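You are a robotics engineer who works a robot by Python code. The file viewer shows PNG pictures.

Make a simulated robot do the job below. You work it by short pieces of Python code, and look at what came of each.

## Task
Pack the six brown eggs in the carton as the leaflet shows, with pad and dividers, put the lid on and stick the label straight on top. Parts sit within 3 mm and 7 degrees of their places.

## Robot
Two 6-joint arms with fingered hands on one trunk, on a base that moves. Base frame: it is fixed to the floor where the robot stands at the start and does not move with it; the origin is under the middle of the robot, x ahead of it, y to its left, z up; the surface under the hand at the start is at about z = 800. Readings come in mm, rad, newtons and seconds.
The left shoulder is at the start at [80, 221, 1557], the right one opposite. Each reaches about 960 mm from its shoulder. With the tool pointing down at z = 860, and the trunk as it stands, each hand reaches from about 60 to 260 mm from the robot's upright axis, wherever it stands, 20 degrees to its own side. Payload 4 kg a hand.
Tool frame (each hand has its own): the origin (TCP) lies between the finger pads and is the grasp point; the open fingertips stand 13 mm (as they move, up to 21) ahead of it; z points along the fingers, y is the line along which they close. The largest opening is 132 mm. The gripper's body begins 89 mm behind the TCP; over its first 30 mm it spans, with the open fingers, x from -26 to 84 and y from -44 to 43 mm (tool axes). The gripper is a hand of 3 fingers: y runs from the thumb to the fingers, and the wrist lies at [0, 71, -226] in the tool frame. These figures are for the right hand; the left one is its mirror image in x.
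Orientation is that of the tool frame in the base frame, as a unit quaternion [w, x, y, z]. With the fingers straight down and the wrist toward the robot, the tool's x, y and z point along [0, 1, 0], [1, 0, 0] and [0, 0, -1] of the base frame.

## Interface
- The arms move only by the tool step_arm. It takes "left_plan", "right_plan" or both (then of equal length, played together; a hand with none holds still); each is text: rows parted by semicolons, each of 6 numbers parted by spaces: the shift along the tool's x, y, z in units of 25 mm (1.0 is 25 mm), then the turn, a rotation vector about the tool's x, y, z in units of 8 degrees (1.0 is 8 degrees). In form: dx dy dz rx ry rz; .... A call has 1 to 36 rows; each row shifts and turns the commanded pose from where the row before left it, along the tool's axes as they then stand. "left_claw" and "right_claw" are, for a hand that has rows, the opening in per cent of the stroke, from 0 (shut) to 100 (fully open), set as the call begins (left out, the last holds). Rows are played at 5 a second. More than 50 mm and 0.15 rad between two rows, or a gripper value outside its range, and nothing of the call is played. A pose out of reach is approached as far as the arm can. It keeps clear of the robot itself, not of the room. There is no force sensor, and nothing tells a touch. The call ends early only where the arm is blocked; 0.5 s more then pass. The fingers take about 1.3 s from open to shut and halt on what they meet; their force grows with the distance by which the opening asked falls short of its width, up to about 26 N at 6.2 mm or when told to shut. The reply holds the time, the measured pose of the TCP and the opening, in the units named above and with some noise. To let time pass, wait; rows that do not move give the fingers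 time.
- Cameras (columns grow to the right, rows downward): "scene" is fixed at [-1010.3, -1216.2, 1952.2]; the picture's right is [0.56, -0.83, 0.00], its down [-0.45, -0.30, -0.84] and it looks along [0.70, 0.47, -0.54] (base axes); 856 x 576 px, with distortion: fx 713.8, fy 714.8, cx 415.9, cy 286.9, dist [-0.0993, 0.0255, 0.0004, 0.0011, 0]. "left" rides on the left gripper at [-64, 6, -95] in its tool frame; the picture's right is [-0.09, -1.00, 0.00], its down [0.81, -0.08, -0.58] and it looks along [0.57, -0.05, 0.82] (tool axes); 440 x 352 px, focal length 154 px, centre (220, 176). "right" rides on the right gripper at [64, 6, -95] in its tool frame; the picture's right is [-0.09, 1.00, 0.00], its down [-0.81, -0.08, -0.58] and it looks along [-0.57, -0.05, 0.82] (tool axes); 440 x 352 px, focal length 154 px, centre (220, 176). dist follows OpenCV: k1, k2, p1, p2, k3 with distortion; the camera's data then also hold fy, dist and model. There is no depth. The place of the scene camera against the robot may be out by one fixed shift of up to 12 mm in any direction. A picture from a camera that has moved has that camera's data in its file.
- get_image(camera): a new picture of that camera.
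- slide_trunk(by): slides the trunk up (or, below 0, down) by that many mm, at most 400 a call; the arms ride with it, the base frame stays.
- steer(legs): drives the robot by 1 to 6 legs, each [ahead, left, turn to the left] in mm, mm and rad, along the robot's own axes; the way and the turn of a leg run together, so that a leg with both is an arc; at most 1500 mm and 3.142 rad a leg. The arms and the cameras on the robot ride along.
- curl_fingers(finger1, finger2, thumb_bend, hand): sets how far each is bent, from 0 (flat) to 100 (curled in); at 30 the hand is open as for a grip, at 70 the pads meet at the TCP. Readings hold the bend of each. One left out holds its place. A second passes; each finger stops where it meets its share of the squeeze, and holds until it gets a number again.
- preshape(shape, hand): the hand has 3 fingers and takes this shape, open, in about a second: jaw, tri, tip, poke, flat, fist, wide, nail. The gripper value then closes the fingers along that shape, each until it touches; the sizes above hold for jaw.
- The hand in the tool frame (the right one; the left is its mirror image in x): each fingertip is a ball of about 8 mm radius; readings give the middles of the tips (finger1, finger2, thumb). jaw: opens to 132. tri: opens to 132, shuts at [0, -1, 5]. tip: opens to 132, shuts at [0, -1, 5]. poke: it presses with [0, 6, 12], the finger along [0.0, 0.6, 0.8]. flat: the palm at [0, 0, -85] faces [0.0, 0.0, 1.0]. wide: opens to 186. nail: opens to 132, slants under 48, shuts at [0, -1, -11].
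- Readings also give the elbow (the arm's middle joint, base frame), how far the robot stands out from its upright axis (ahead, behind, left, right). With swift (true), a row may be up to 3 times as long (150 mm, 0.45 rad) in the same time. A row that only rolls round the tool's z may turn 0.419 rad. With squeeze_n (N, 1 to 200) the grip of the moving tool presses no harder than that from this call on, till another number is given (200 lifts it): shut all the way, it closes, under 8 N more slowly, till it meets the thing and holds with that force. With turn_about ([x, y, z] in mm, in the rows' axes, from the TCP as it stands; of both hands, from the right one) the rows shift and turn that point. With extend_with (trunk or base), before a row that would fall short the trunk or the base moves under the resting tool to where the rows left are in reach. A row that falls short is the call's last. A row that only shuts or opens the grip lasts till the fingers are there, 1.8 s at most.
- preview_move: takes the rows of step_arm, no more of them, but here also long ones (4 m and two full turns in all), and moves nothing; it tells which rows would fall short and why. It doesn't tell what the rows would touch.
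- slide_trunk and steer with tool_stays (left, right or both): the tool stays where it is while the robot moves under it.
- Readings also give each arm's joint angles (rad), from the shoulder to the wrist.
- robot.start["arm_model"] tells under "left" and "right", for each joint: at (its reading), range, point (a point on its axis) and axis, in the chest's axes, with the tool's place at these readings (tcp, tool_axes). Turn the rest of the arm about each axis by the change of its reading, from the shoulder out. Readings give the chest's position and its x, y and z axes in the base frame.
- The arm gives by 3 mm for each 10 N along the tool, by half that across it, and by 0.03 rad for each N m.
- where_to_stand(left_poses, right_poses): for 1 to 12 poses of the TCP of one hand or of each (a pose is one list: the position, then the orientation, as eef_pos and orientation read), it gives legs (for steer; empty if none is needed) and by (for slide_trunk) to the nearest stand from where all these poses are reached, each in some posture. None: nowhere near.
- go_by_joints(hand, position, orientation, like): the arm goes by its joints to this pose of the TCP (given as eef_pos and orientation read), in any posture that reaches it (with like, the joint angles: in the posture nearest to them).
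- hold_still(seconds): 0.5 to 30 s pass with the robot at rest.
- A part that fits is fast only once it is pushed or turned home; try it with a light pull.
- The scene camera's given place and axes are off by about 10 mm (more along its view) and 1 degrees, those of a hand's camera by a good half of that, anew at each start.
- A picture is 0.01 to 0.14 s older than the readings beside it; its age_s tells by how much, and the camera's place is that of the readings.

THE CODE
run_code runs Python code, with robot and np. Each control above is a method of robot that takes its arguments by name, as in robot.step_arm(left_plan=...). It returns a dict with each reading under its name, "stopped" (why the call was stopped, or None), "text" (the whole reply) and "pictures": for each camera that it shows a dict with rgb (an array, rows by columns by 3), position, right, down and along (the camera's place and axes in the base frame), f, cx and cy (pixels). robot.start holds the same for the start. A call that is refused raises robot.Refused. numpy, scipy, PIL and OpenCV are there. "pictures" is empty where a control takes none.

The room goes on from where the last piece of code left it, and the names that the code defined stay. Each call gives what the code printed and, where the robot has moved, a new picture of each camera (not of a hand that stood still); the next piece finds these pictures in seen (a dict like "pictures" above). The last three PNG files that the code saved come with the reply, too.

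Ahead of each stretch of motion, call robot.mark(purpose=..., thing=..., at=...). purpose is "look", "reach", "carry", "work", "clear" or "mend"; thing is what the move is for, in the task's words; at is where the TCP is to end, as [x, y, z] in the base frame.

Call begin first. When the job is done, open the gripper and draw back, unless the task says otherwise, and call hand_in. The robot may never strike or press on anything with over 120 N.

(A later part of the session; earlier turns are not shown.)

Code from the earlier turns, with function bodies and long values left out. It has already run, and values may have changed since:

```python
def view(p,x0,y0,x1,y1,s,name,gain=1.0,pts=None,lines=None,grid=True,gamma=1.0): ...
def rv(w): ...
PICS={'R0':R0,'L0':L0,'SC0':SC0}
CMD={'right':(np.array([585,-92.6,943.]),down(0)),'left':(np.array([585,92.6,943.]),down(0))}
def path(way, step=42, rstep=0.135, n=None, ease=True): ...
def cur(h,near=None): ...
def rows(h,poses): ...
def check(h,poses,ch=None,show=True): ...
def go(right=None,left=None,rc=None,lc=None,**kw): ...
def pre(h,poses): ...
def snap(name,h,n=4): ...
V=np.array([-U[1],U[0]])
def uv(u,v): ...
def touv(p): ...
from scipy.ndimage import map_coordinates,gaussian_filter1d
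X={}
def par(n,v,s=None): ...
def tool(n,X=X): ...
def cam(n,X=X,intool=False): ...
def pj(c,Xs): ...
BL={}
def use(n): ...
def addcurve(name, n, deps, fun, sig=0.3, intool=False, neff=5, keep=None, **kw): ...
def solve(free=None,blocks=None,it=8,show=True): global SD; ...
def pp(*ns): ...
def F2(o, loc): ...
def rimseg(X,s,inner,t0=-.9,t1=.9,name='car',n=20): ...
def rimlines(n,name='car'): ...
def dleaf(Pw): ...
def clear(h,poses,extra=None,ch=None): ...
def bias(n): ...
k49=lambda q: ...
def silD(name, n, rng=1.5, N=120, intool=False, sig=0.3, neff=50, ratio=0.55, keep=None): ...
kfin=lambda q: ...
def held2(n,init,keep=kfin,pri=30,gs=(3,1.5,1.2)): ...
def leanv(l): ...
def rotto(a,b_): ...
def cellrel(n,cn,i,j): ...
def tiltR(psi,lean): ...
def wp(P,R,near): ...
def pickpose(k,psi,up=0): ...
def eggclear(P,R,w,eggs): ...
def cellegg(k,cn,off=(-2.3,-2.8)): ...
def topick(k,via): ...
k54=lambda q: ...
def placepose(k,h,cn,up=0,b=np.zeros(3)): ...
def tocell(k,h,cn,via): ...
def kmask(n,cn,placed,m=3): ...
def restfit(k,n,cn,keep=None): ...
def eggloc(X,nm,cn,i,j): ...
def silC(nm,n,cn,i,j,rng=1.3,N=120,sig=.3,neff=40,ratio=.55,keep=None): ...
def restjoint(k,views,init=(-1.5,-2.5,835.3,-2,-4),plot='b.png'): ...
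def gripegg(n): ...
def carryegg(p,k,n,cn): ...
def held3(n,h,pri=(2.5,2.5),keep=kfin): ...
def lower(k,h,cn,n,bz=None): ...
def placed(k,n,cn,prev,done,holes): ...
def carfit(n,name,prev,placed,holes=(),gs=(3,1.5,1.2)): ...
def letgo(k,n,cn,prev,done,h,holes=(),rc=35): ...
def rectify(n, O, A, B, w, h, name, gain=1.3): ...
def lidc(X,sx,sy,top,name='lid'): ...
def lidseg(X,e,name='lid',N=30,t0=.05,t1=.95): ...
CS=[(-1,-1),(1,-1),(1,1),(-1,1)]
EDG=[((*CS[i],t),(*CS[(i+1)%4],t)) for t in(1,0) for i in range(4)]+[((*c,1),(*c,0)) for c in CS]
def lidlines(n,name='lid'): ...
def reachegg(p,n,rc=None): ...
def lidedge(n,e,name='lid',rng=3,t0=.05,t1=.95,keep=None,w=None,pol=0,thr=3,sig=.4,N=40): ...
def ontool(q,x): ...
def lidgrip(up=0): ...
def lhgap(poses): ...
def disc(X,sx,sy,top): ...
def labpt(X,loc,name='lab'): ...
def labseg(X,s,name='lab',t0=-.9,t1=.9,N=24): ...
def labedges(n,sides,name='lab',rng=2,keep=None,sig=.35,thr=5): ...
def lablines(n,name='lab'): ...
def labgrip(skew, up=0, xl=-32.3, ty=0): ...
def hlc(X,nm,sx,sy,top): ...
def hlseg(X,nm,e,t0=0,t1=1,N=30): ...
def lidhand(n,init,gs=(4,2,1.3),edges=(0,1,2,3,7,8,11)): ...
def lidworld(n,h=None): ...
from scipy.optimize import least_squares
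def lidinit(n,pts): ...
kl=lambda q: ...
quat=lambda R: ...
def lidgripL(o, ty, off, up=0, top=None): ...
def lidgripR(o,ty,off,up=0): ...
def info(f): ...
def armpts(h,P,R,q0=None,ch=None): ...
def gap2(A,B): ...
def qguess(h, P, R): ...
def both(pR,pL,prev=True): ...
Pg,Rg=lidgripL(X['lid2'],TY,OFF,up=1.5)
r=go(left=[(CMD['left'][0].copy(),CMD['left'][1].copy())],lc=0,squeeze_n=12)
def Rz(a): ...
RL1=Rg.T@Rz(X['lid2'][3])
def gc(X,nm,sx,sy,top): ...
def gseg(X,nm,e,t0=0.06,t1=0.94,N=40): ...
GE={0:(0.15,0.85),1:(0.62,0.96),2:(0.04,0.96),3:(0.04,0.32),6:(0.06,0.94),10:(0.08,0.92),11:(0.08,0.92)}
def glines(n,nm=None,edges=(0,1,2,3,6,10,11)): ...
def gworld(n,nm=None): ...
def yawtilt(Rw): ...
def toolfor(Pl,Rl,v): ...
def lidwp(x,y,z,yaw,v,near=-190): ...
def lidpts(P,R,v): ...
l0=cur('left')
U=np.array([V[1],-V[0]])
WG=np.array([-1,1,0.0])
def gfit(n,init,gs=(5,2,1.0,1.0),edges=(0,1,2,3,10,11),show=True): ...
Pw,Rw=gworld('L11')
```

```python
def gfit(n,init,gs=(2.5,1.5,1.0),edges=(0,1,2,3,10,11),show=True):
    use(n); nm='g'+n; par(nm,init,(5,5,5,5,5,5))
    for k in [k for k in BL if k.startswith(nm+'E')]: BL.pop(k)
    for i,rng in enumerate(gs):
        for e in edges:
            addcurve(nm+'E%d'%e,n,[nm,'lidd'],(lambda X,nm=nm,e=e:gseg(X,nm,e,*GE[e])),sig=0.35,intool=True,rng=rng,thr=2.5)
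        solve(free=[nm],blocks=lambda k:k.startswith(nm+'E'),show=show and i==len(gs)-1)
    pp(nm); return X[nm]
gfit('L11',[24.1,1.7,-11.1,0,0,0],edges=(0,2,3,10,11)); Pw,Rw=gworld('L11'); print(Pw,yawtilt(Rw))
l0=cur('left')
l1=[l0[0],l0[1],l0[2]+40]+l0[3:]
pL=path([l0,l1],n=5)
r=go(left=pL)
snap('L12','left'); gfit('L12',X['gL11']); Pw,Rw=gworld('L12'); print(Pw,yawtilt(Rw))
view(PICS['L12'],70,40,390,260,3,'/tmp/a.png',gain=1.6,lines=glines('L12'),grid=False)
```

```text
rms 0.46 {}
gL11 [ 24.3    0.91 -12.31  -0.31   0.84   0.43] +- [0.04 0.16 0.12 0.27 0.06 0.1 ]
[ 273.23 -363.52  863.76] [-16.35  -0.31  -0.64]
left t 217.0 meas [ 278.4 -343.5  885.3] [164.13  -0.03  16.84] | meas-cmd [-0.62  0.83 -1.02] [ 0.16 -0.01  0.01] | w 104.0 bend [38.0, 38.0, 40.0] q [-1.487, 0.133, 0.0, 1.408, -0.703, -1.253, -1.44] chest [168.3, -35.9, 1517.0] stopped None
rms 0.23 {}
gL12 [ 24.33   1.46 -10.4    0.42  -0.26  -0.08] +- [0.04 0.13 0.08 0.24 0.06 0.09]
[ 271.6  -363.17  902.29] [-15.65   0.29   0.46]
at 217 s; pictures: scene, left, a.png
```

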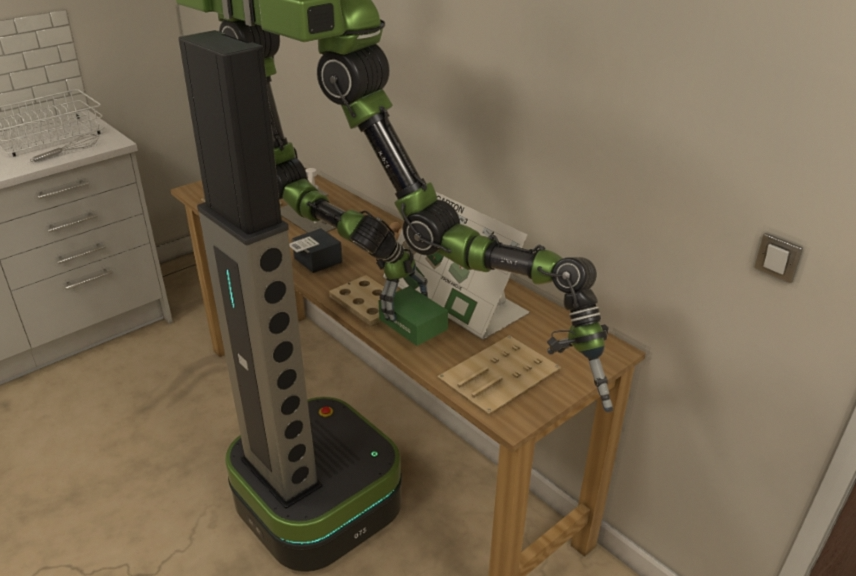

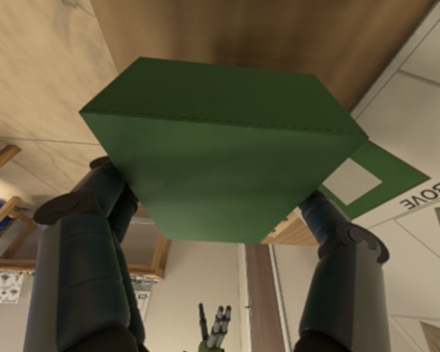

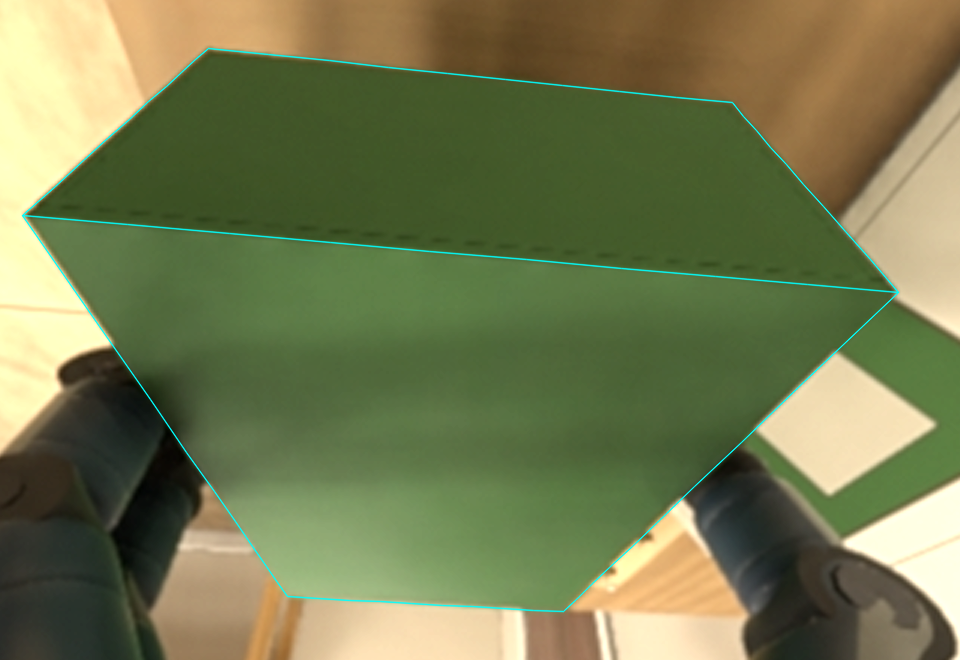

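```python
v=X['gL12']
l0=cur('left')
way=[l0,lidwp(*uv(372,-130),940,-12,v),lidwp(*uv(425,50),962,-5,v),lidwp(*uv(490,120),960,-4,v),lidwp(*uv(538,128),955,-6,v)]
pL=path(way,step=34); check('left',pL); clear('left',pL); pre('left',pL)
print('lid-leaflet',[int(dleaf(lidpts(P,R,v)).min()) for P,R in pL])
print('lid bottom',[int(lidpts(P,R,v)[:,2].min()) for P,R in pL])
print([tuple(np.round(touv(P)).astype(int).tolist()) for P,R in pL])
p2=path([way[-1],lidwp(664.4,-45.2,935,-6.85,v),lidwp(664.4,-45.2,864,-6.85,v)],step=34); check('left',pL+p2)
```

```text
left 58 0.40/1 0.43/1 0.46/1 0.49/1 0.52/1 0.55/1 0.38/6 0.15/6 -0.06/6 -0.26/6 -0.45/6 -0.61/6 -0.75/6 -0.89/6 -1.01/6 -1.13/6 -1.24/6 -1.35/6 -1.46/6 -1.56/6 -1.67/6 -1.78/6 -1.89/6 -1.99/6 -2.10/6 -2.21/6 -2.31/6 -2.41/6 -2.51/6 -2.62/6 -2.74/6 -2.86/6 -2.99/6 -3.12/6 -3.26/6 -3.40/6 -3.54/6 -3.68/6 -3.81/6 -3.94/6 -4.07/6 -4.19/6 -4.31/6 -4.43/6 -4.55/6 -4.68/6 -4.81/6 -4.84/6 -4.86/6 -4.88/6 -4.93/6 -5.02/6 -5.18/6 -5.43/6 -5.73/6 -5.93/6 -6.05/6 -6.08/6 [-0.11 -0.46  0.    2.11  0.08 -0.91 -9.09]
leaflet gap [106, 105, 106, 107, 109, 110, 101, 94, 88, 84, 81, 79, 79, 81, 84, 88, 94, 101, 103, 101, 100, 99, 100, 101, 103, 107, 110, 115, 120, 126, 131, 131, 131, 131, 131, 132, 132, 132, 132, 132, 133, 129, 124, 120, 116, 113, 112, 111, 109, 105, 103, 108, 117, 124, 131, 132, 128, 127] wall gap 165.0
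Traceback (most recent call last):
  File "code206", line 5, in <module>
    pL=path(way,step=34); check('left',pL); clear('left',pL); pre('left',pL)
                                                              ~~~^^^^^^^^^^^
  File "code10", line 67, in pre
    print(robot.preview_move(**{h+'_plan':rows(h,poses)})['text'])
          ~~~~~~~~~~~~~~~~~~^^^^^^^^^^^^^^^^^^^^^^^^^^^^^
Refused: the rows must be a list of 1 to 36 entries
at 217 s; pictures: none, as the robot has not moved
```

```python
l0=cur('left',-190); print(np.round(l0,1))
way=[l0,lidwp(*uv(372,-130),940,-12,v),lidwp(*uv(425,50),962,-5,v),lidwp(*uv(490,120),960,-4,v),lidwp(*uv(538,128),955,-6,v)]
pL=path(way,step=34); check('left',pL); clear('left',pL); pre('left',pL)
print('lid-leaflet',[int(dleaf(lidpts(P,R,v)).min()) for P,R in pL])
print('lid bottom',[int(lidpts(P,R,v)[:,2].min()) for P,R in pL])
print([tuple(np.round(touv(P)).astype(int).tolist()) for P,R in pL])
p2=path([way[-1],lidwp(664.4,-45.2,935,-6.85,v),lidwp(664.4,-45.2,864,-6.85,v)],step=34); check('left',pL+p2)
```

```text
[ 279.  -344.3  886.3 -195.9   -0.    17. ]
left 16 0.40/1 0.41/1 0.43/1 0.45/1 0.48/1 0.52/1 0.50/3 0.44/3 0.39/3 0.35/3 0.33/3 0.33/3 0.34/3 0.36/6 0.23/6 0.20/6 [-0.11 -0.46  0.    2.11  0.08 -0.91 -2.8 ]
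leaflet gap [108, 111, 113, 113, 112, 111, 109, 106, 104, 109, 118, 125, 131, 132, 128, 127] wall gap 165.0
every row is in reach
left fingertips at the last pose, as now bent (base frame): [[497.0, 26.0, 930.0], [495.0, 3.0, 937.0], [615.0, 2.0, 933.0]]
lid-leaflet [85, 87, 88, 87, 85, 81, 77, 72, 65, 55, 42, 28, 37, 48, 48, 47]
lid bottom [845, 854, 862, 870, 876, 881, 887, 892, 896, 899, 900, 899, 899, 897, 894, 893]
[(357, -248), (359, -216), (362, -184), (366, -151), (371, -119), (377, -86), (383, -54), (390, -22), (398, 11), (409, 42), (424, 72), (442, 100), (463, 126), (492, 141), (525, 148), (536, 148)]
left 23 0.40/1 0.41/1 0.43/1 0.45/1 0.48/1 0.52/1 0.50/3 0.44/3 0.39/3 0.35/3 0.33/3 0.33/3 0.34/3 0.36/6 0.23/6 0.20/6 0.19/6 0.18/6 0.17/6 0.16/6 0.14/6 0.13/6 0.12/6 [-0.08 -0.12  0.    1.57  0.13 -0.72 -2.88]
at 217 s; pictures: scene
```

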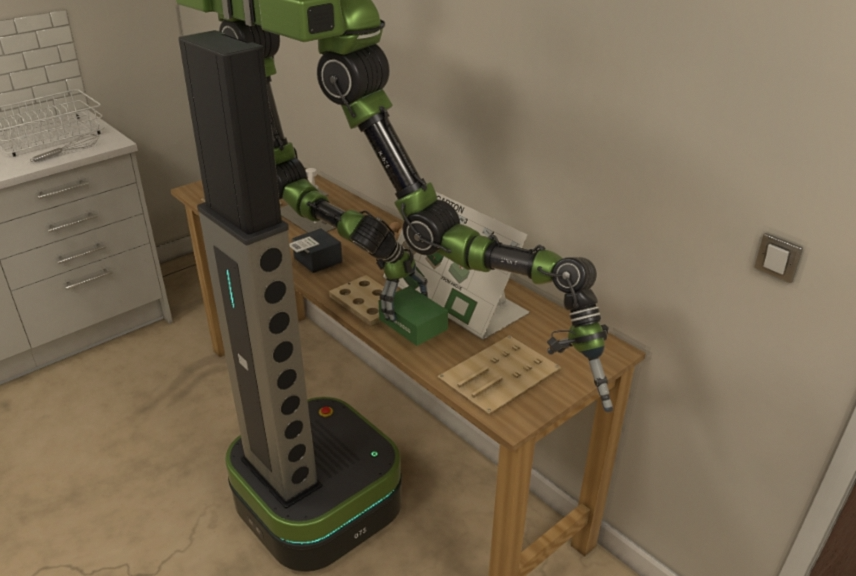

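```python
way=[l0,lidwp(*uv(366,-130),940,-12,v),lidwp(*uv(408,65),962,-5,v),lidwp(*uv(480,128),960,-4,v),lidwp(*uv(538,128),955,-6,v)]
pL=path(way,step=32); check('left',pL)
print('lid-leaflet',[int(dleaf(lidpts(P,R,v)).min()) for P,R in pL])
p2=path([way[-1],lidwp(664.4,-45.2,935,-6.85,v),lidwp(664.4,-45.2,864,-6.85,v)],step=34)
t=robot.preview_move(left_plan=rows('left',pL+p2))['text']; print(t)
if t.startswith('every row'):
    robot.mark(purpose='carry',thing='lid',at=[667,-25,847])
    r=go(left=pL)
    snap('L13','left'); gfit('L13',X['gL12']); Pw,Rw=gworld('L13'); print(Pw,yawtilt(Rw))
    view(PICS['L13'],0,0,440,352,2,'/tmp/a.png',gain=1.3,lines=glines('L13'),grid=False)
```

```text
left 18 0.39/1 0.40/1 0.41/1 0.43/1 0.45/1 0.48/1 0.51/1 0.47/3 0.42/3 0.37/3 0.33/3 0.31/3 0.30/3 0.31/3 0.34/3 0.27/6 0.21/6 0.20/6 [-0.11 -0.46  0.    2.11  0.08 -0.91 -2.8 ]
lid-leaflet [85, 88, 90, 90, 90, 88, 87, 85, 82, 78, 71, 61, 48, 46, 55, 56, 50, 47]
every row is in reach
left fingertips at the last pose, as now bent (base frame): [[609.0, -8.0, 839.0], [607.0, -31.0, 846.0], [727.0, -34.0, 842.0]]
left t 221.1 meas [557.2   9.7 938.9] [173.58  -0.16  17.44] | meas-cmd [ 0.74 -0.37  1.06] [-0.21 -0.19 -0.19] | w 103.9 bend [38.0, 38.0, 40.0] q [-0.119, -0.473, 0.0, 2.119, 0.07, -0.902, -2.786] chest [169.1, -33.2, 1517.6] stopped None
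rms 0.38 {}
gL13 [ 24.27   1.33 -10.19   0.05  -0.51  -0.05] +- [0.04 0.13 0.09 0.24 0.06 0.09]
[552.98  -9.83 956.45] [-6.3  -0.23  0.11]
at 221 s; pictures: scene, left, a.png
```

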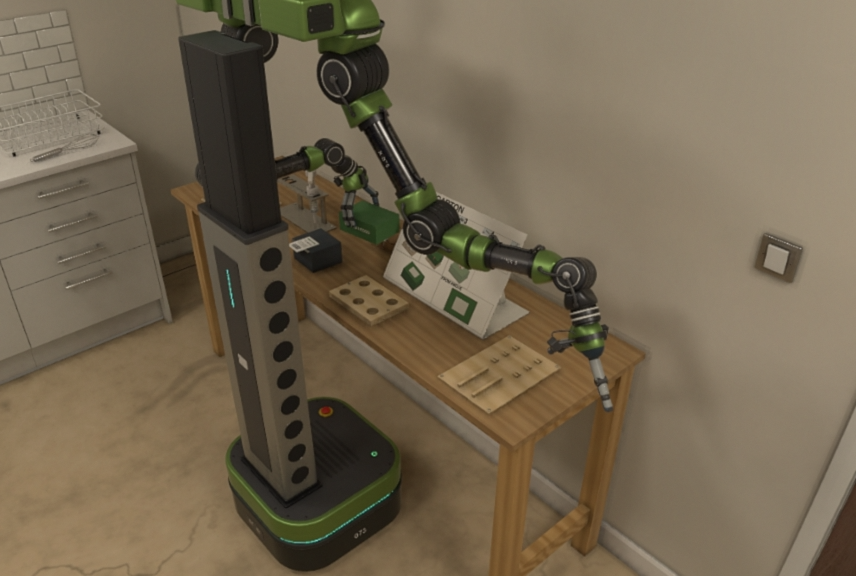

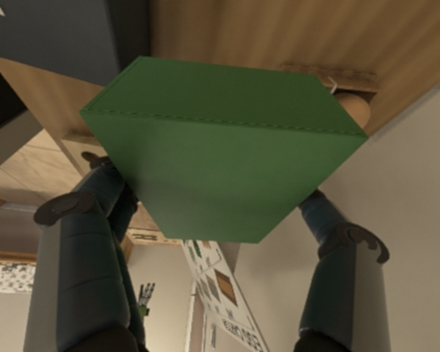

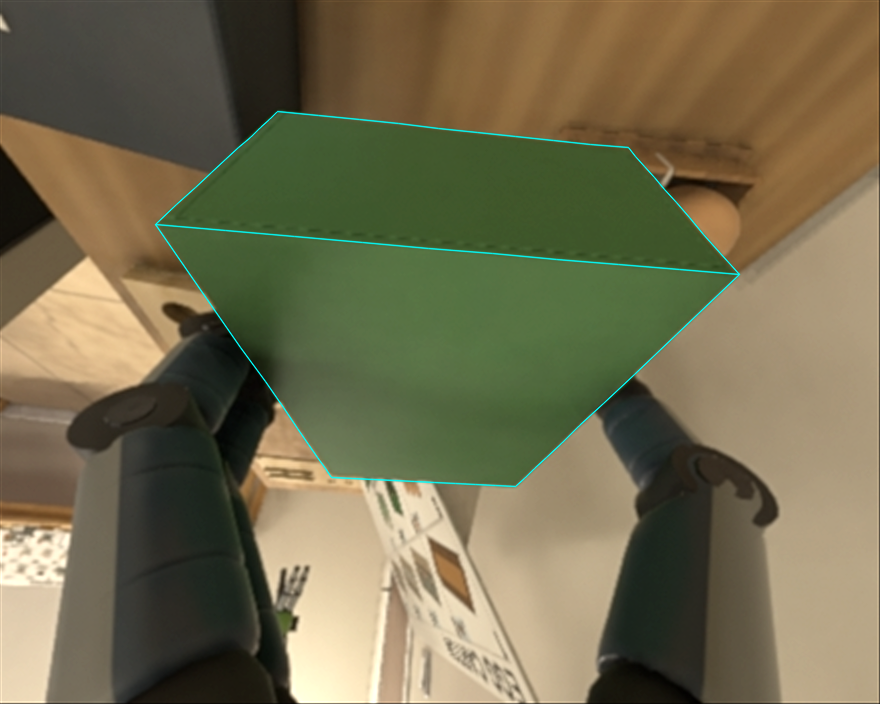

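```python
print(X['card'],X.get('cardep'),X['car77'],X['car79']); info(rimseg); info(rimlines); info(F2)
def cpt(X,nm,x,y,z):
    o=X[nm]; c,s=np.cos(np.radians(o[3])),np.sin(np.radians(o[3]))
    return np.array([o[0]+c*x-s*y,o[1]+s*x+c*y,z])
def carlines(n,nm,zr=None):
    c=cam(n,X); zr=zr or X[nm][2]; a,b=50.1,74.2; L=[]
    for (aa,bb,z) in [(a,b,zr),(a,b,803),(53.6,78.06,803),(53.6,78.06,800)]:
        L.append(pj(c,np.array([cpt(X,nm,sx*aa,sy*bb,z) for sx,sy in [(-1,0.5),(-1,1),(1,1),(1,0.5)]])))
    for sx in (-1,1): L.append(pj(c,np.array([cpt(X,nm,sx*a,b,z) for z in (803,zr)])))
    return L
view(PICS['L13'],270,50,390,125,8,'/tmp/a.png',gain=1.7,grid=False)
view(PICS['L13'],270,50,390,125,8,'/tmp/b.png',gain=1.7,lines=carlines('L13','car77'),grid=False)
```

```text
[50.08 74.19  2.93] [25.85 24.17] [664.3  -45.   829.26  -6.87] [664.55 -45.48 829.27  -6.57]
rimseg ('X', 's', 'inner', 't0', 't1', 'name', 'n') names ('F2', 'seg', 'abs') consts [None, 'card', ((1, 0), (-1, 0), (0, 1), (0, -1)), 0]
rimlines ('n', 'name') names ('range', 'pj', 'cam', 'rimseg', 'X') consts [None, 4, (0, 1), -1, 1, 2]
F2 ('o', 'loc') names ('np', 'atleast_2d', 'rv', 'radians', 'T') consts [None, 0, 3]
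at 221 s; pictures: a.png, b.png
```

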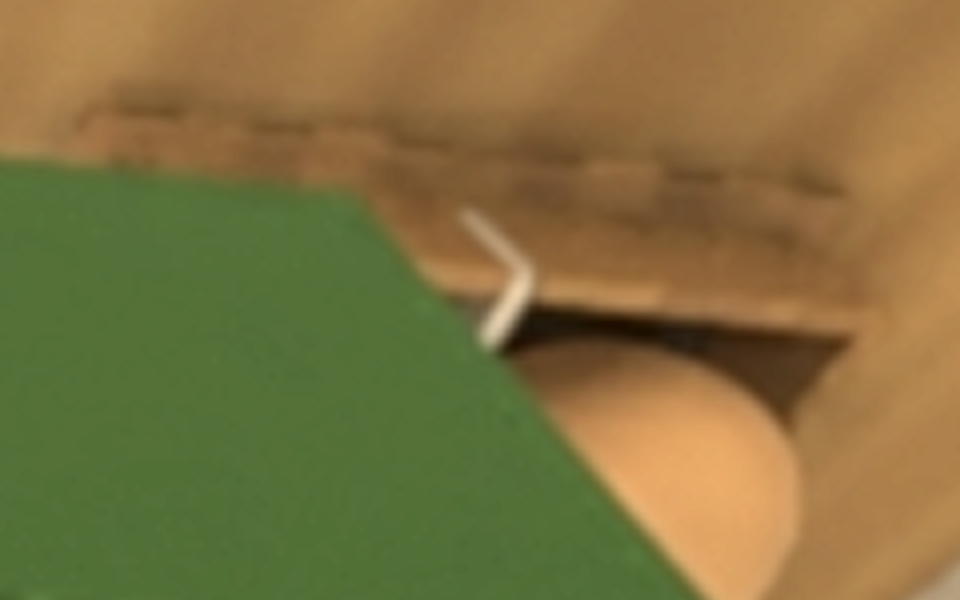

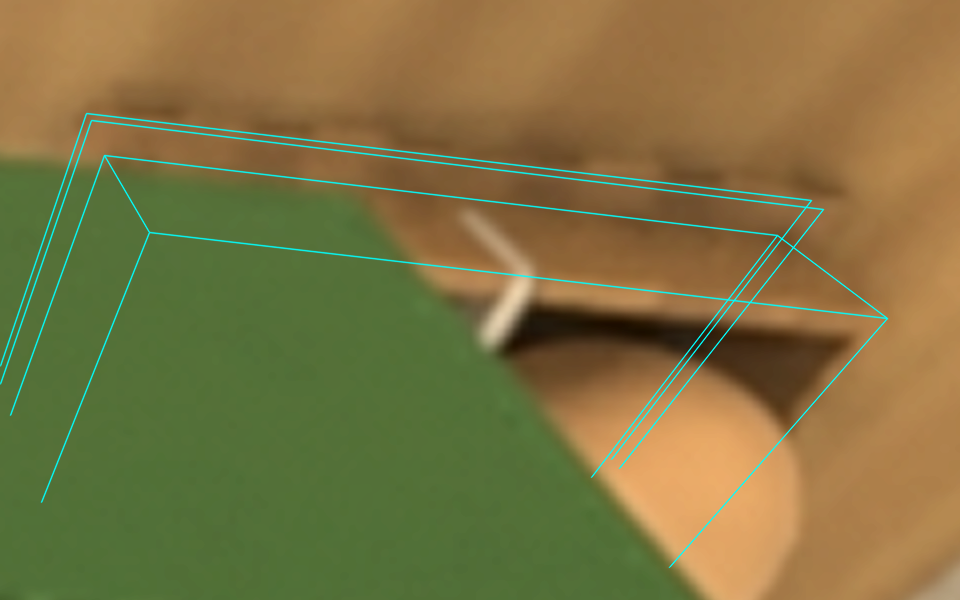

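```python
v=X['gL13']
l0=cur('left',-190)
way=[l0,lidwp(640,-38,946,-6.7,v),lidwp(664.4,-45.2,929,-6.85,v)]
pL=path(way,n=7); check('left',pL)
print('lid bottom',[int(lidpts(P,R,v)[:,2].min()) for P,R in pL],'leaflet',[int(dleaf(lidpts(P,R,v)).min()) for P,R in pL])
r=go(left=pL)
snap('L14','left',8); gfit('L14',X['gL13']); Pw,Rw=gworld('L14'); print(Pw,yawtilt(Rw))
view(PICS['L14'],130,15,330,100,5,'/tmp/a.png',gain=1.7,grid=False)
view(PICS['L14'],130,15,330,100,5,'/tmp/b.png',gain=1.7,lines=carlines('L14','car77')+glines('L14'),grid=False)
```

```text
left 7 0.21/6 0.20/6 0.19/6 0.19/6 0.18/6 0.17/6 0.16/6 [-0.09 -0.14  0.    1.78  0.11 -0.9  -2.84]
lid bottom [892, 891, 890, 887, 883, 871, 867] leaflet [45, 40, 38, 37, 41, 53, 59]
left t 223.0 meas [667.5 -27.9 911.3] [173.18  -0.08  17.77] | meas-cmd [-0.64 -2.47 -0.68] [-0.25  0.08  0.12] | w 103.9 bend [38.0, 38.0, 40.0] q [-0.096, -0.155, 0.0, 1.796, 0.103, -0.894, -2.829] chest [169.7, -33.9, 1517.6] stopped None
rms 0.27 {}
gL14 [ 24.3    1.5  -10.11   0.48  -0.45  -0.09] +- [0.04 0.13 0.08 0.24 0.06 0.09]
[663.64 -47.71 928.74] [-6.54  0.34 -0.31]
at 223 s; pictures: scene, left, a.png, b.png
```

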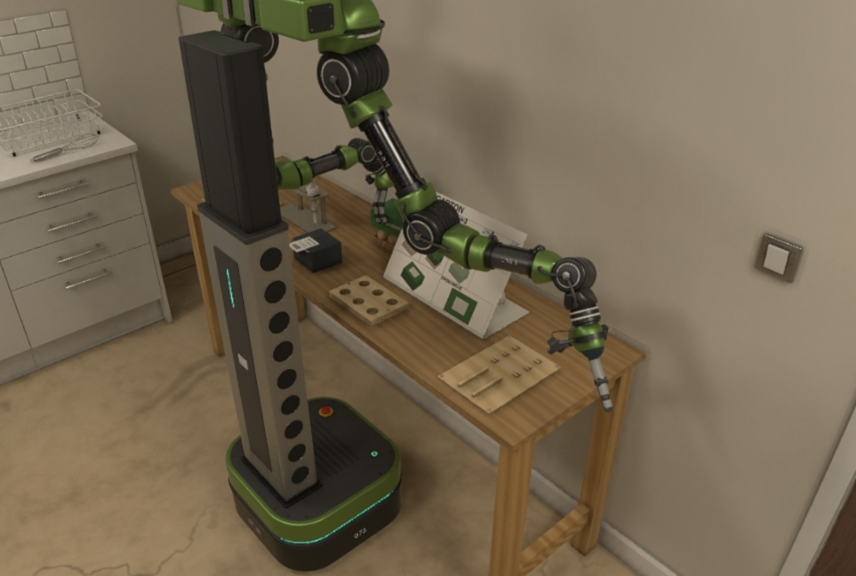

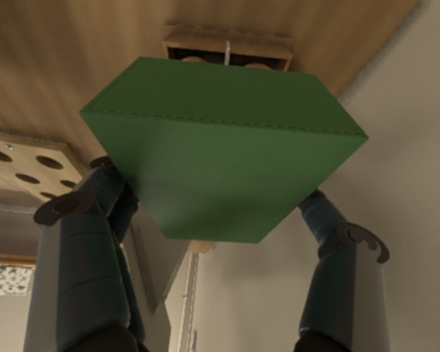

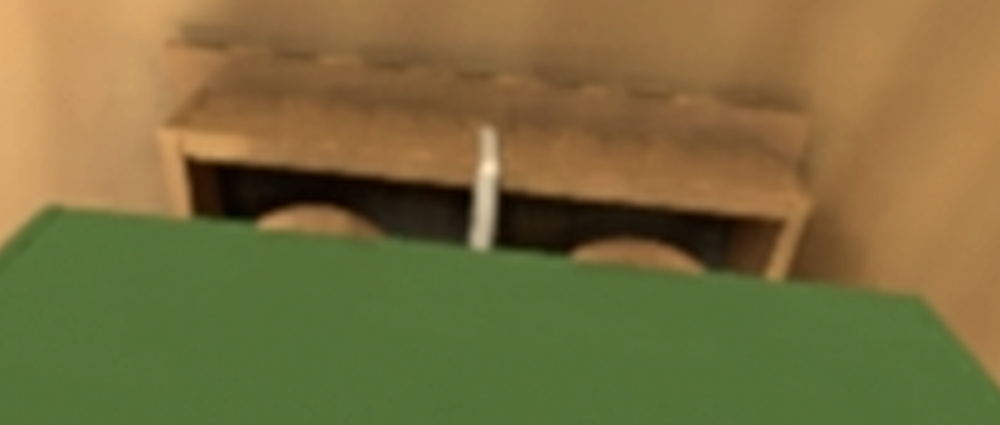

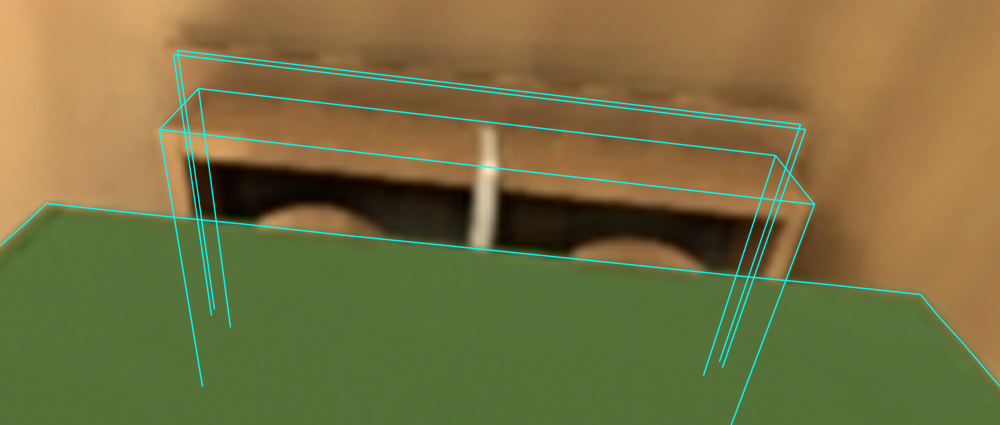

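```python
CW,CL,CT=X['card']
def cseg(X,nm,p0,p1,N=30):
    a=cpt(X,nm,*p0[:2],X[nm][2]+p0[2]); b=cpt(X,nm,*p1[:2],X[nm][2]+p1[2]); return a+(b-a)*np.linspace(0,1,N)[:,None]
def abovelid(n,margin=2.0):
    c=cam(n,X,True); e=pj(c,gseg(X,'g'+n,6,0,1,2)); 
    def k(q):
        yy=e[0,1]+(q[0]-e[0,0])*(e[1,1]-e[0,1])/(e[1,0]-e[0,0]); return q[1]<yy-margin
    return k
par('dvx',[0.0,1.5],(0.3,0.3))
def cfit(n,prev,gs=(2,1.2,1.0),show=True,feat=None):
    nm='c'+n; par(nm,[prev[0],prev[1],829.3,prev[3]],(5,5,0.3,2)); k=abovelid(n)
    F={'i1':lambda X:cseg(X,nm,(-44,CL-CT,0),(-5,CL-CT,0)),'i2':lambda X:cseg(X,nm,(5,CL-CT,0),(44,CL-CT,0)),
       'sN':lambda X:cseg(X,nm,(-CW+CT,CL-CT-2,0),(-CW+CT,CL-25,0)),'sF':lambda X:cseg(X,nm,(CW-CT,CL-CT-2,0),(CW-CT,CL-25,0)),
       'oN':lambda X:cseg(X,nm,(-CW,CL-1.5,0),(-CW,CL-25,0)),'oF':lambda X:cseg(X,nm,(CW,CL-1.5,0),(CW,CL-25,0)),
       'o1':lambda X:cseg(X,nm,(-46,CL,0),(-5,CL,0)),'o2':lambda X:cseg(X,nm,(5,CL,0),(46,CL,0)),
       'dN':lambda X:cseg(X,nm,(X['dvx'][0]-X['dvx'][1],CL-5,0),(X['dvx'][0]-X['dvx'][1],CL-25,0)),
       'dF':lambda X:cseg(X,nm,(X['dvx'][0]+X['dvx'][1],CL-5,0),(X['dvx'][0]+X['dvx'][1],CL-25,0))}
    for kk_ in [q for q in BL if q.startswith(nm+'_')]: BL.pop(kk_)
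    for i,rng in enumerate(gs):
        for key,f_ in F.items():
            if feat and key not in feat: continue
            addcurve(nm+'_'+key,n,[nm,'dvx'],f_,sig=0.3 if key[0]!='o' else 0.5,neff=3,keep=k,rng=rng if key[0]!='o' else 1.0,thr=2)
        solve(free=[nm,'dvx'],blocks=lambda q:q.startswith(nm+'_'),show=show and i==len(gs)-1)
    pp(nm,'dvx'); return X[nm]
def relcorners(n,cn=None):
    cn=cn or 'c'+n; Pw,Rw=gworld(n); o=X[cn]; Rc=Rz(o[3]); d=X['lidd']
    C=np.array([Rc.T@(Pw+Rw@np.array([sx*d[0],sy*d[1],-d[2]])-o[:3])-[sx*d[0],sy*d[1],0] for sx,sy in CS])
    print('bottom corners minus nominal (x,y,z above rim)\n',C.round(2),'\n mean',C.mean(0).round(2),'yaw',round(yawtilt(Rw)[0]-o[3],2),'tilt',yawtilt(Rw)[1:].round(2))
    return C
gfit('L14',X['gL14'],edges=(0,1,2,3,6,10,11))
cfit('L14',X['car77']); C=relcorners('L14')
for k in BL:
    if k.startswith('cL14_') or k.startswith('gL14E'):
        b=BL[k]; res=(b[1](X) if callable(b[1]) else b[0](X)); print(k,len(res),np.round(np.mean(res),2),np.round(np.std(res),2))
view(PICS['L14'],130,15,330,100,5,'/tmp/b.png',gain=1.7,lines=carlines('L14','cL14')+glines('L14'),grid=False)
```

```text
rms 0.31 {}
gL14 [ 24.29   1.49 -10.1    0.46  -0.46  -0.09] +- [0.03 0.13 0.08 0.23 0.05 0.08]
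rms 0.34 {}
cL14 [664.48 -44.78 828.77  -6.5 ] +- [0.17 0.08 0.2  0.13]
dvx [-0.43  1.75] +- [0.12 0.09]
bottom corners minus nominal (x,y,z above rim)
 [[-0.21 -3.27 38.15]
 [-0.21 -3.36 38.76]
 [-0.07 -3.36 37.98]
 [-0.07 -3.27 37.37]] 
 mean [-0.14 -3.31 38.06] yaw -0.05 tilt [ 0.33 -0.29]
gL14E0@L14 40 0.12 0.1
gL14E1@L14 40 -0.1 0.3
gL14E2@L14 38 -0.13 0.55
gL14E3@L14 40 -0.15 0.31
gL14E6@L14 40 -0.15 0.51
gL14E10@L14 40 0.08 0.04
gL14E11@L14 40 -0.12 0.08
cL14_i1@L14 30 -0.13 0.11
cL14_i2@L14 30 -0.16 0.12
cL14_sN@L14 7 0.77 0.17
cL14_sF@L14 7 -0.46 0.07
cL14_oN@L14 10 -0.04 0.17
cL14_oF@L14 11 0.03 0.05
cL14_o1@L14 12 0.38 0.22
cL14_o2@L14 16 0.37 0.36
cL14_dN@L14 7 -0.21 0.22
cL14_dF@L14 7 -0.05 0.16
at 223 s; pictures: b.png
```

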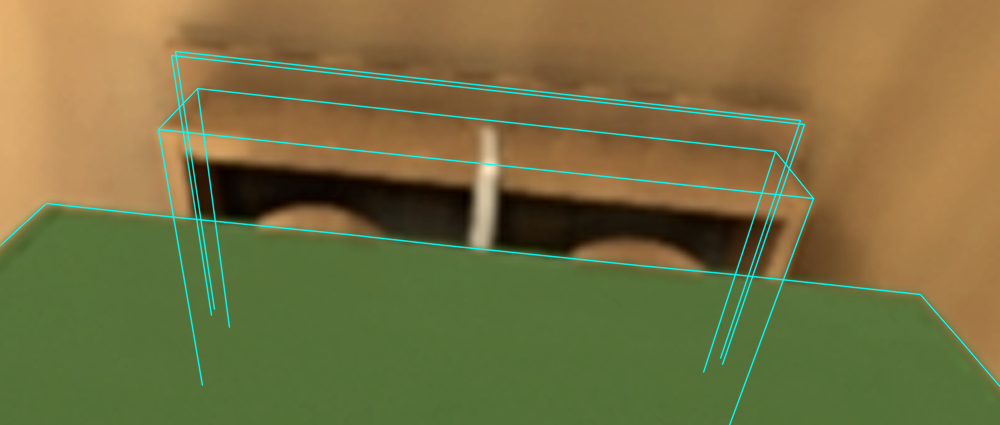

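```python
def down_by(dx,dy,dz,n,cn,dyaw=0,drot=None):
    Rc=Rz(X[cn][3]); P0,R0=CMD['left']; out=[]
    d=Rc@np.array([dx,dy,0.0]); Pl=P0+R0@X['g'+cn[1:]][:3]+np.array([0,0,-62.0])
    w=np.radians(np.array([0,0,dyaw])+(0 if drot is None else Rc@np.array(drot)))
    for i in range(1,n+1):
        a=min(1,i/max(1,(n+1)//2)); Rr=rv(w*a)
        out.append((Pl+Rr@(P0-Pl)+d*a+np.array([0,0,dz*i/n]),Rr@R0))
    return out
pL=down_by(0.1,3.2,-11,3,'cL14')
r=go(left=pL)
snap('L15','left',8); gfit('L15',X['gL14'],edges=(0,1,2,3,6,10,11)); cfit('L15',X['cL14']); C=relcorners('L15')
view(PICS['L15'],130,15,330,100,5,'/tmp/a.png',gain=1.7,grid=False)
view(PICS['L15'],130,15,330,100,5,'/tmp/b.png',gain=1.7,lines=carlines('L15','cL15')+glines('L15'),grid=False)
```

```text
left t 223.9 meas [668.1 -23.6 899.9] [173.18  -0.08  17.77] | meas-cmd [-0.5  -1.34 -1.08] [-0.25  0.08  0.12] | w 103.9 bend [38.0, 38.0, 40.0] q [-0.082, -0.155, 0.0, 1.763, 0.119, -0.864, -2.852] chest [170.0, -34.0, 1517.5] stopped None
rms 0.33 {}
gL15 [ 24.27   1.51 -10.07   0.51  -0.5   -0.09] +- [0.03 0.13 0.08 0.23 0.05 0.08]
rms 0.25 {}
cL15 [664.56 -44.04 829.3   -6.51] +- [4.97 0.58 0.3  0.26]
dvx [0.  1.5] +- [0.3 0.3]
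bottom corners minus nominal (x,y,z above rim)
 [[ 0.26  1.21 25.99]
 [ 0.26  1.08 26.66]
 [ 0.45  1.08 26.06]
 [ 0.45  1.21 25.39]] 
 mean [ 0.35  1.15 26.03] yaw -0.07 tilt [ 0.36 -0.22]
at 224 s; pictures: scene, left, a.png, b.png
```

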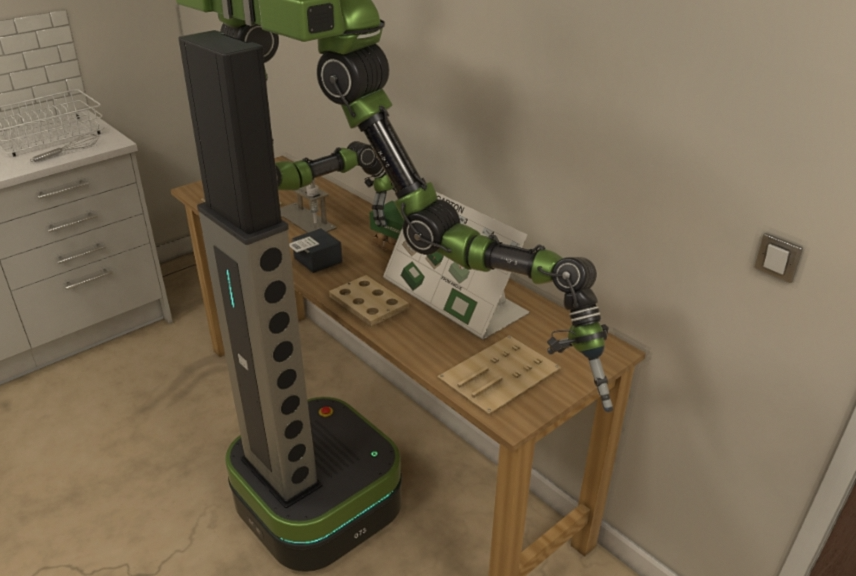

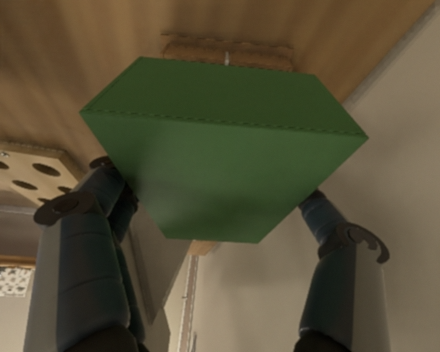

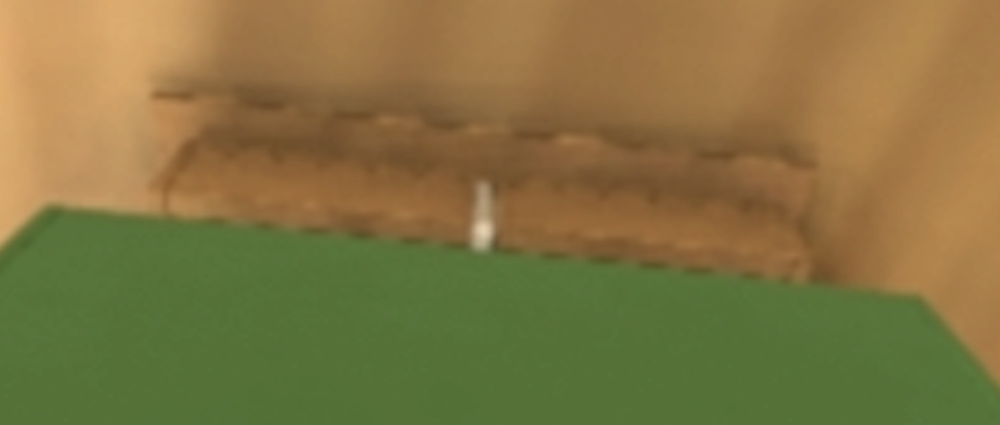

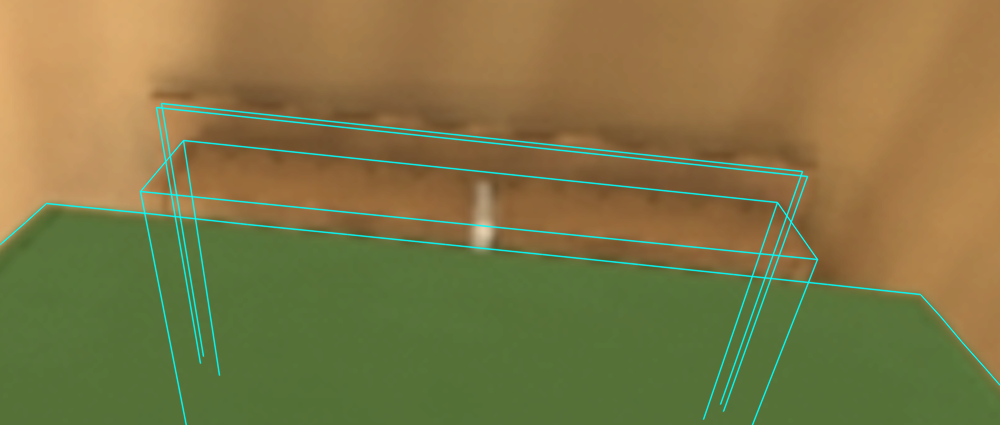

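```python
import cv2
from scipy.ndimage import gaussian_filter
def gray(n): return PICS[n]['rgb'].astype(float).mean(2)
def samp(im,q): return map_coordinates(im,[q[:,1],q[:,0]],order=3,mode='nearest')
print(cam('L14',X).keys() if isinstance(cam('L14',X),dict) else cam('L14',X))
def carpts(cn):
    o=X[cn]; P=[];T=[]
    for x in np.arange(-49,49.1,0.6):
        for z in np.arange(804,o[2],2.0): P.append(cpt(X,cn,x,CL,z)); T.append(0)
        for y in np.arange(CL-2.9,CL,0.6): P.append(cpt(X,cn,x,y,o[2])); T.append(1)
    for x in np.arange(-60,60.1,0.6):
        for y in np.arange(CL+0.5,CL+9,0.6): P.append(cpt(X,cn,x,y,802.5)); T.append(2)
    for x in np.arange(-230,110,1.5):
        for y in np.arange(-60,105,1.5):
            if abs(x)>75 or y>CL+14: P.append(cpt(X,cn,x,y,800)); T.append(3)
    return np.array(P),np.array(T)
def lidmask(n):
    m=np.zeros((352,440),np.uint8); c=cam(n,X,True); v='g'+n
    q=pj(c,np.array([gc(X,v,sx,sy,t) for sx,sy in CS for t in (0,1)]))
    cv2.fillConvexPoly(m,cv2.convexHull(np.round(q).astype(np.int32)),1)
    m[145:,:140]=1; m[180:,:]=1
    return cv2.dilate(m,np.ones((5,5),np.uint8))
def hp(n,s=4):
    g=gray(n); w=1.0-lidmask(n); lo=gaussian_filter(g*w,s)/np.maximum(gaussian_filter(w,s),1e-3); return gaussian_filter((g/np.maximum(lo,5)-1)*w,0.6)
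def register(n0,n1,cn,types=(0,1,2,3),init=(0,0,0),wt=(1,1,1,0.5),dz=None):
    P,T=carpts(cn); c0=cam(n0,X); c1=cam(n1,X); q0=pj(c0,P); q1=pj(c1,P+np.array(init))
    def ok(q,n):
        m=lidmask(n); i=np.round(q).astype(int); g=(i[:,0]>3)&(i[:,0]<436)&(i[:,1]>3)&(i[:,1]<348); g[g]=m[i[g,1],i[g,0]]==0; return g
    s=ok(q0,n0)&ok(q1,n1)&np.isin(T,types); P=P[s]; w=np.array(wt)[T[s]]; a=samp(hp(n0),q0[s]); H=hp(n1); Rc=Rz(X[cn][3])
    def f_(p): return np.r_[w*(samp(H,pj(c1,P+Rc@p))-a),(p[2]-(0 if dz is None else dz))*(0.03 if dz is None else 1)]
    r_=least_squares(f_,np.array(init,float)+1e-3,loss='soft_l1',f_scale=0.05,diff_step=None,x_scale=1.0)
    return r_.x.round(2),s.sum(),np.corrcoef(samp(H,pj(c1,P+Rc@r_.x)),a)[0,1].round(2)
for ty_ in [(0,1),(2,),(3,),(0,1,2,3)]:
    print(ty_,register('L14','L15','cL14',ty_), register('L14','L15','cL14',ty_,dz=0))
C=relcorners('L15','cL14')
```

```text
(array([671.67,  63.68, 977.36]), array([[ 1.  , -0.  , -0.05],
       [-0.04, -0.61, -0.79],
       [-0.03,  0.8 , -0.6 ]]), array([154.48, 219.65, 175.59]))
(0, 1) (array([ 0.27,  0.76, -1.62]), np.int64(2283), np.float64(0.79)) (array([ 0.26,  1.1 , -0.03]), np.int64(2283), np.float64(0.78))
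(2,) (array([-2.03,  1.69,  4.26]), np.int64(3015), np.float64(0.7)) (array([-2.71,  0.84,  0.01]), np.int64(3015), np.float64(0.71))
(3,) (array([ 0.14,  2.04, -0.53]), np.int64(5656), np.float64(0.89)) (array([ 0.62,  2.34, -0.  ]), np.int64(5656), np.float64(0.89))
(0, 1, 2, 3) (array([ 0.07,  0.92, -0.23]), np.int64(10954), np.float64(0.7)) (array([ 0.07,  0.97, -0.01]), np.int64(10954), np.float64(0.7))
bottom corners minus nominal (x,y,z above rim)
 [[ 0.24  1.97 26.52]
 [ 0.24  1.82 27.18]
 [ 0.47  1.81 26.59]
 [ 0.47  1.97 25.92]] 
 mean [ 0.35  1.89 26.55] yaw -0.08 tilt [ 0.36 -0.22]
at 224 s; pictures: none, as the robot has not moved
```

```python
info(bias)
X['cL15']=X['cL14'].copy(); X['cL15'][:2]+=(Rz(-6.5)@[0.26,1.05,0])[:2]
pL=down_by(-0.1,-0.7,-13,3,'cL15')
r=go(left=pL)
snap('L16','left',8); gfit('L16',X['gL15'],edges=(0,1,2,3,6,10,11))
C=relcorners('L16','cL14')
for n0 in ('L14','L15'):
  for ty_ in [(0,1),(2,),(3,),(0,1,2,3)]:
    print(n0,ty_,register(n0,'L16','c'+n0,ty_,dz=0))
view(PICS['L16'],130,15,330,100,5,'/tmp/a.png',gain=1.7,grid=False)
view(PICS['L16'],130,15,330,100,5,'/tmp/b.png',gain=1.7,lines=carlines('L16','cL14')+glines('L16'),grid=False)
```

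```text
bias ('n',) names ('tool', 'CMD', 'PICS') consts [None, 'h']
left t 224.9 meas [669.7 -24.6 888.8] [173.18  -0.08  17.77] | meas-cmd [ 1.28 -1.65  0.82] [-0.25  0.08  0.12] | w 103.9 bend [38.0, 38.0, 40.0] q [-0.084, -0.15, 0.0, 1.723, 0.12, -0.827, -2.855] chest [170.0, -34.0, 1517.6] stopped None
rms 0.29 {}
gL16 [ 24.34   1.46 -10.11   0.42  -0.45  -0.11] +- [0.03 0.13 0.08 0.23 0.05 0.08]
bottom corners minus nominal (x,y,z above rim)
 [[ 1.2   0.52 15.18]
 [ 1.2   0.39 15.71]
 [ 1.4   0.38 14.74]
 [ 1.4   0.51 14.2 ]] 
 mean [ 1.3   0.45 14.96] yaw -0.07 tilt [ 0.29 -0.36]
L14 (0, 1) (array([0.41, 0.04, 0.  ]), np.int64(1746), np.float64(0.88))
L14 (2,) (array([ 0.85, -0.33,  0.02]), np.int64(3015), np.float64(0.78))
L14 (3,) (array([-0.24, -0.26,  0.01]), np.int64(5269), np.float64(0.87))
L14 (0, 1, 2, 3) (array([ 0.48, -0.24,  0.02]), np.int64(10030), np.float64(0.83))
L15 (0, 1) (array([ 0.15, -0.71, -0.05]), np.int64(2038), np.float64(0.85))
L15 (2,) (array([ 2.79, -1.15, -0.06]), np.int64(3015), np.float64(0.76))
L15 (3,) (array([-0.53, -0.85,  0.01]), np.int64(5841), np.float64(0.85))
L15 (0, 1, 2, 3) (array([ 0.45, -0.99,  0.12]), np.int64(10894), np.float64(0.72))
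at 225 s; pictures: scene, left, a.png, b.png
```

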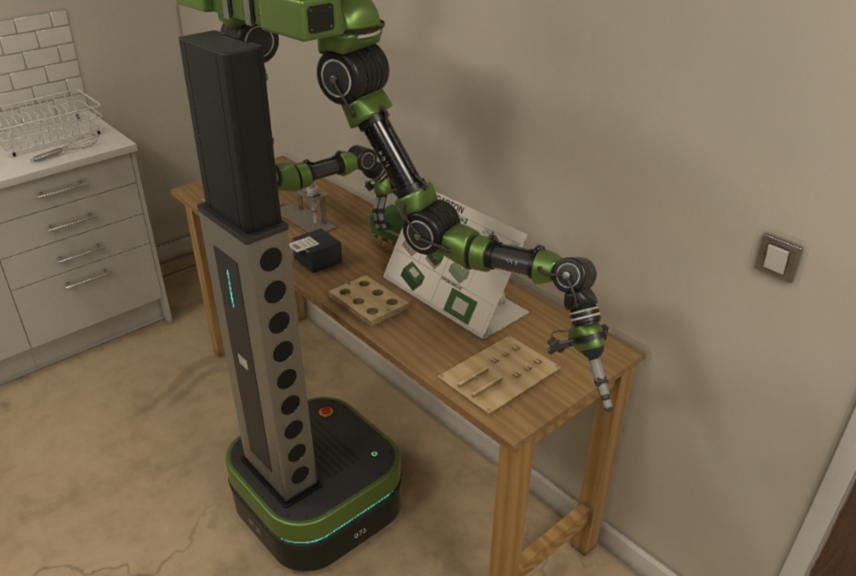

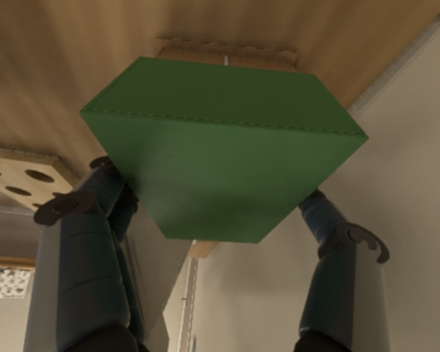

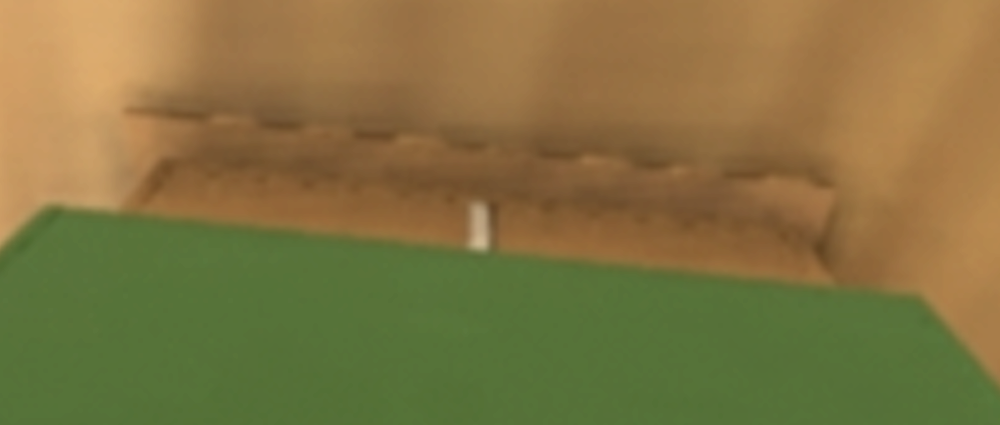

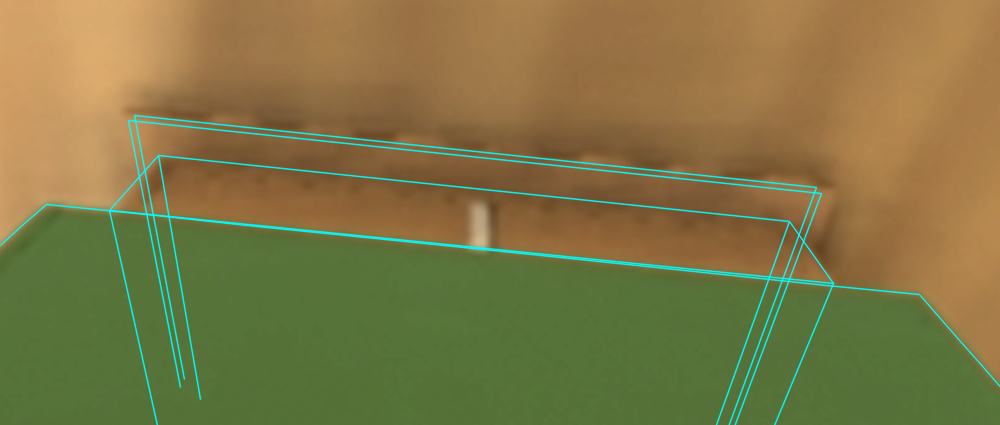

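```python
X['cL16']=X['cL14'].copy(); X['cL16'][:2]+=(Rz(-6.5)@[0.55,0.0,0])[:2]
pL=down_by(-0.7,-0.15,-10,3,'cL16')
r=go(left=pL)
snap('L17','left',8); gfit('L17',X['gL16'],edges=(0,1,2,3,6,10,11))
C=relcorners('L17','cL14')
for n0 in ('L14','L16'):
  for ty_ in [(0,1),(2,),(3,),(0,1,2,3)]:
    print(n0,ty_,register(n0,'L17','cL14',ty_,dz=0))
view(PICS['L17'],130,15,330,100,5,'/tmp/a.png',gain=1.7,grid=False)
view(PICS['L17'],130,15,330,100,5,'/tmp/b.png',gain=1.7,lines=carlines('L17','cL14')+glines('L17'),grid=False)
```

```text
left t 225.9 meas [669.8 -23.5 876.9] [173.18  -0.08  17.77] | meas-cmd [ 2.09 -0.48 -1.08] [-0.25  0.08  0.12] | w 103.9 bend [38.0, 38.0, 40.0] q [-0.082, -0.148, 0.0, 1.691, 0.126, -0.798, -2.862] chest [170.1, -34.0, 1517.5] stopped None
rms 0.26 {}
gL17 [ 24.34   0.96 -10.07   0.76  -0.5   -0.14] +- [0.03 0.13 0.08 0.23 0.05 0.08]
bottom corners minus nominal (x,y,z above rim)
 [[2.53 1.65 3.34]
 [2.52 1.71 4.42]
 [2.44 1.71 3.81]
 [2.45 1.65 2.73]] 
 mean [2.49 1.68 3.57] yaw 0.03 tilt [ 0.58 -0.23]
L14 (0, 1) (array([ 2.69,  1.27, -0.01]), np.int64(465), np.float64(0.47))
L14 (2,) (array([1.01, 0.75, 1.06]), np.int64(3015), np.float64(0.57))
L14 (3,) (array([ 1.39,  0.91, -0.  ]), np.int64(4736), np.float64(0.89))
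L14 (0, 1, 2, 3) (array([1.49, 0.65, 0.05]), np.int64(8216), np.float64(0.61))
L16 (0, 1) (array([ 1.53,  1.4 , -0.01]), np.int64(465), np.float64(0.42))
L16 (2,) (array([-0.07,  0.9 ,  0.06]), np.int64(3015), np.float64(0.45))
L16 (3,) (array([ 1.77,  1.31, -0.01]), np.int64(5565), np.float64(0.86))
L16 (0, 1, 2, 3) (array([ 0.83,  0.97, -0.02]), np.int64(9045), np.float64(0.53))
at 226 s; pictures: scene, left, a.png, b.png
```

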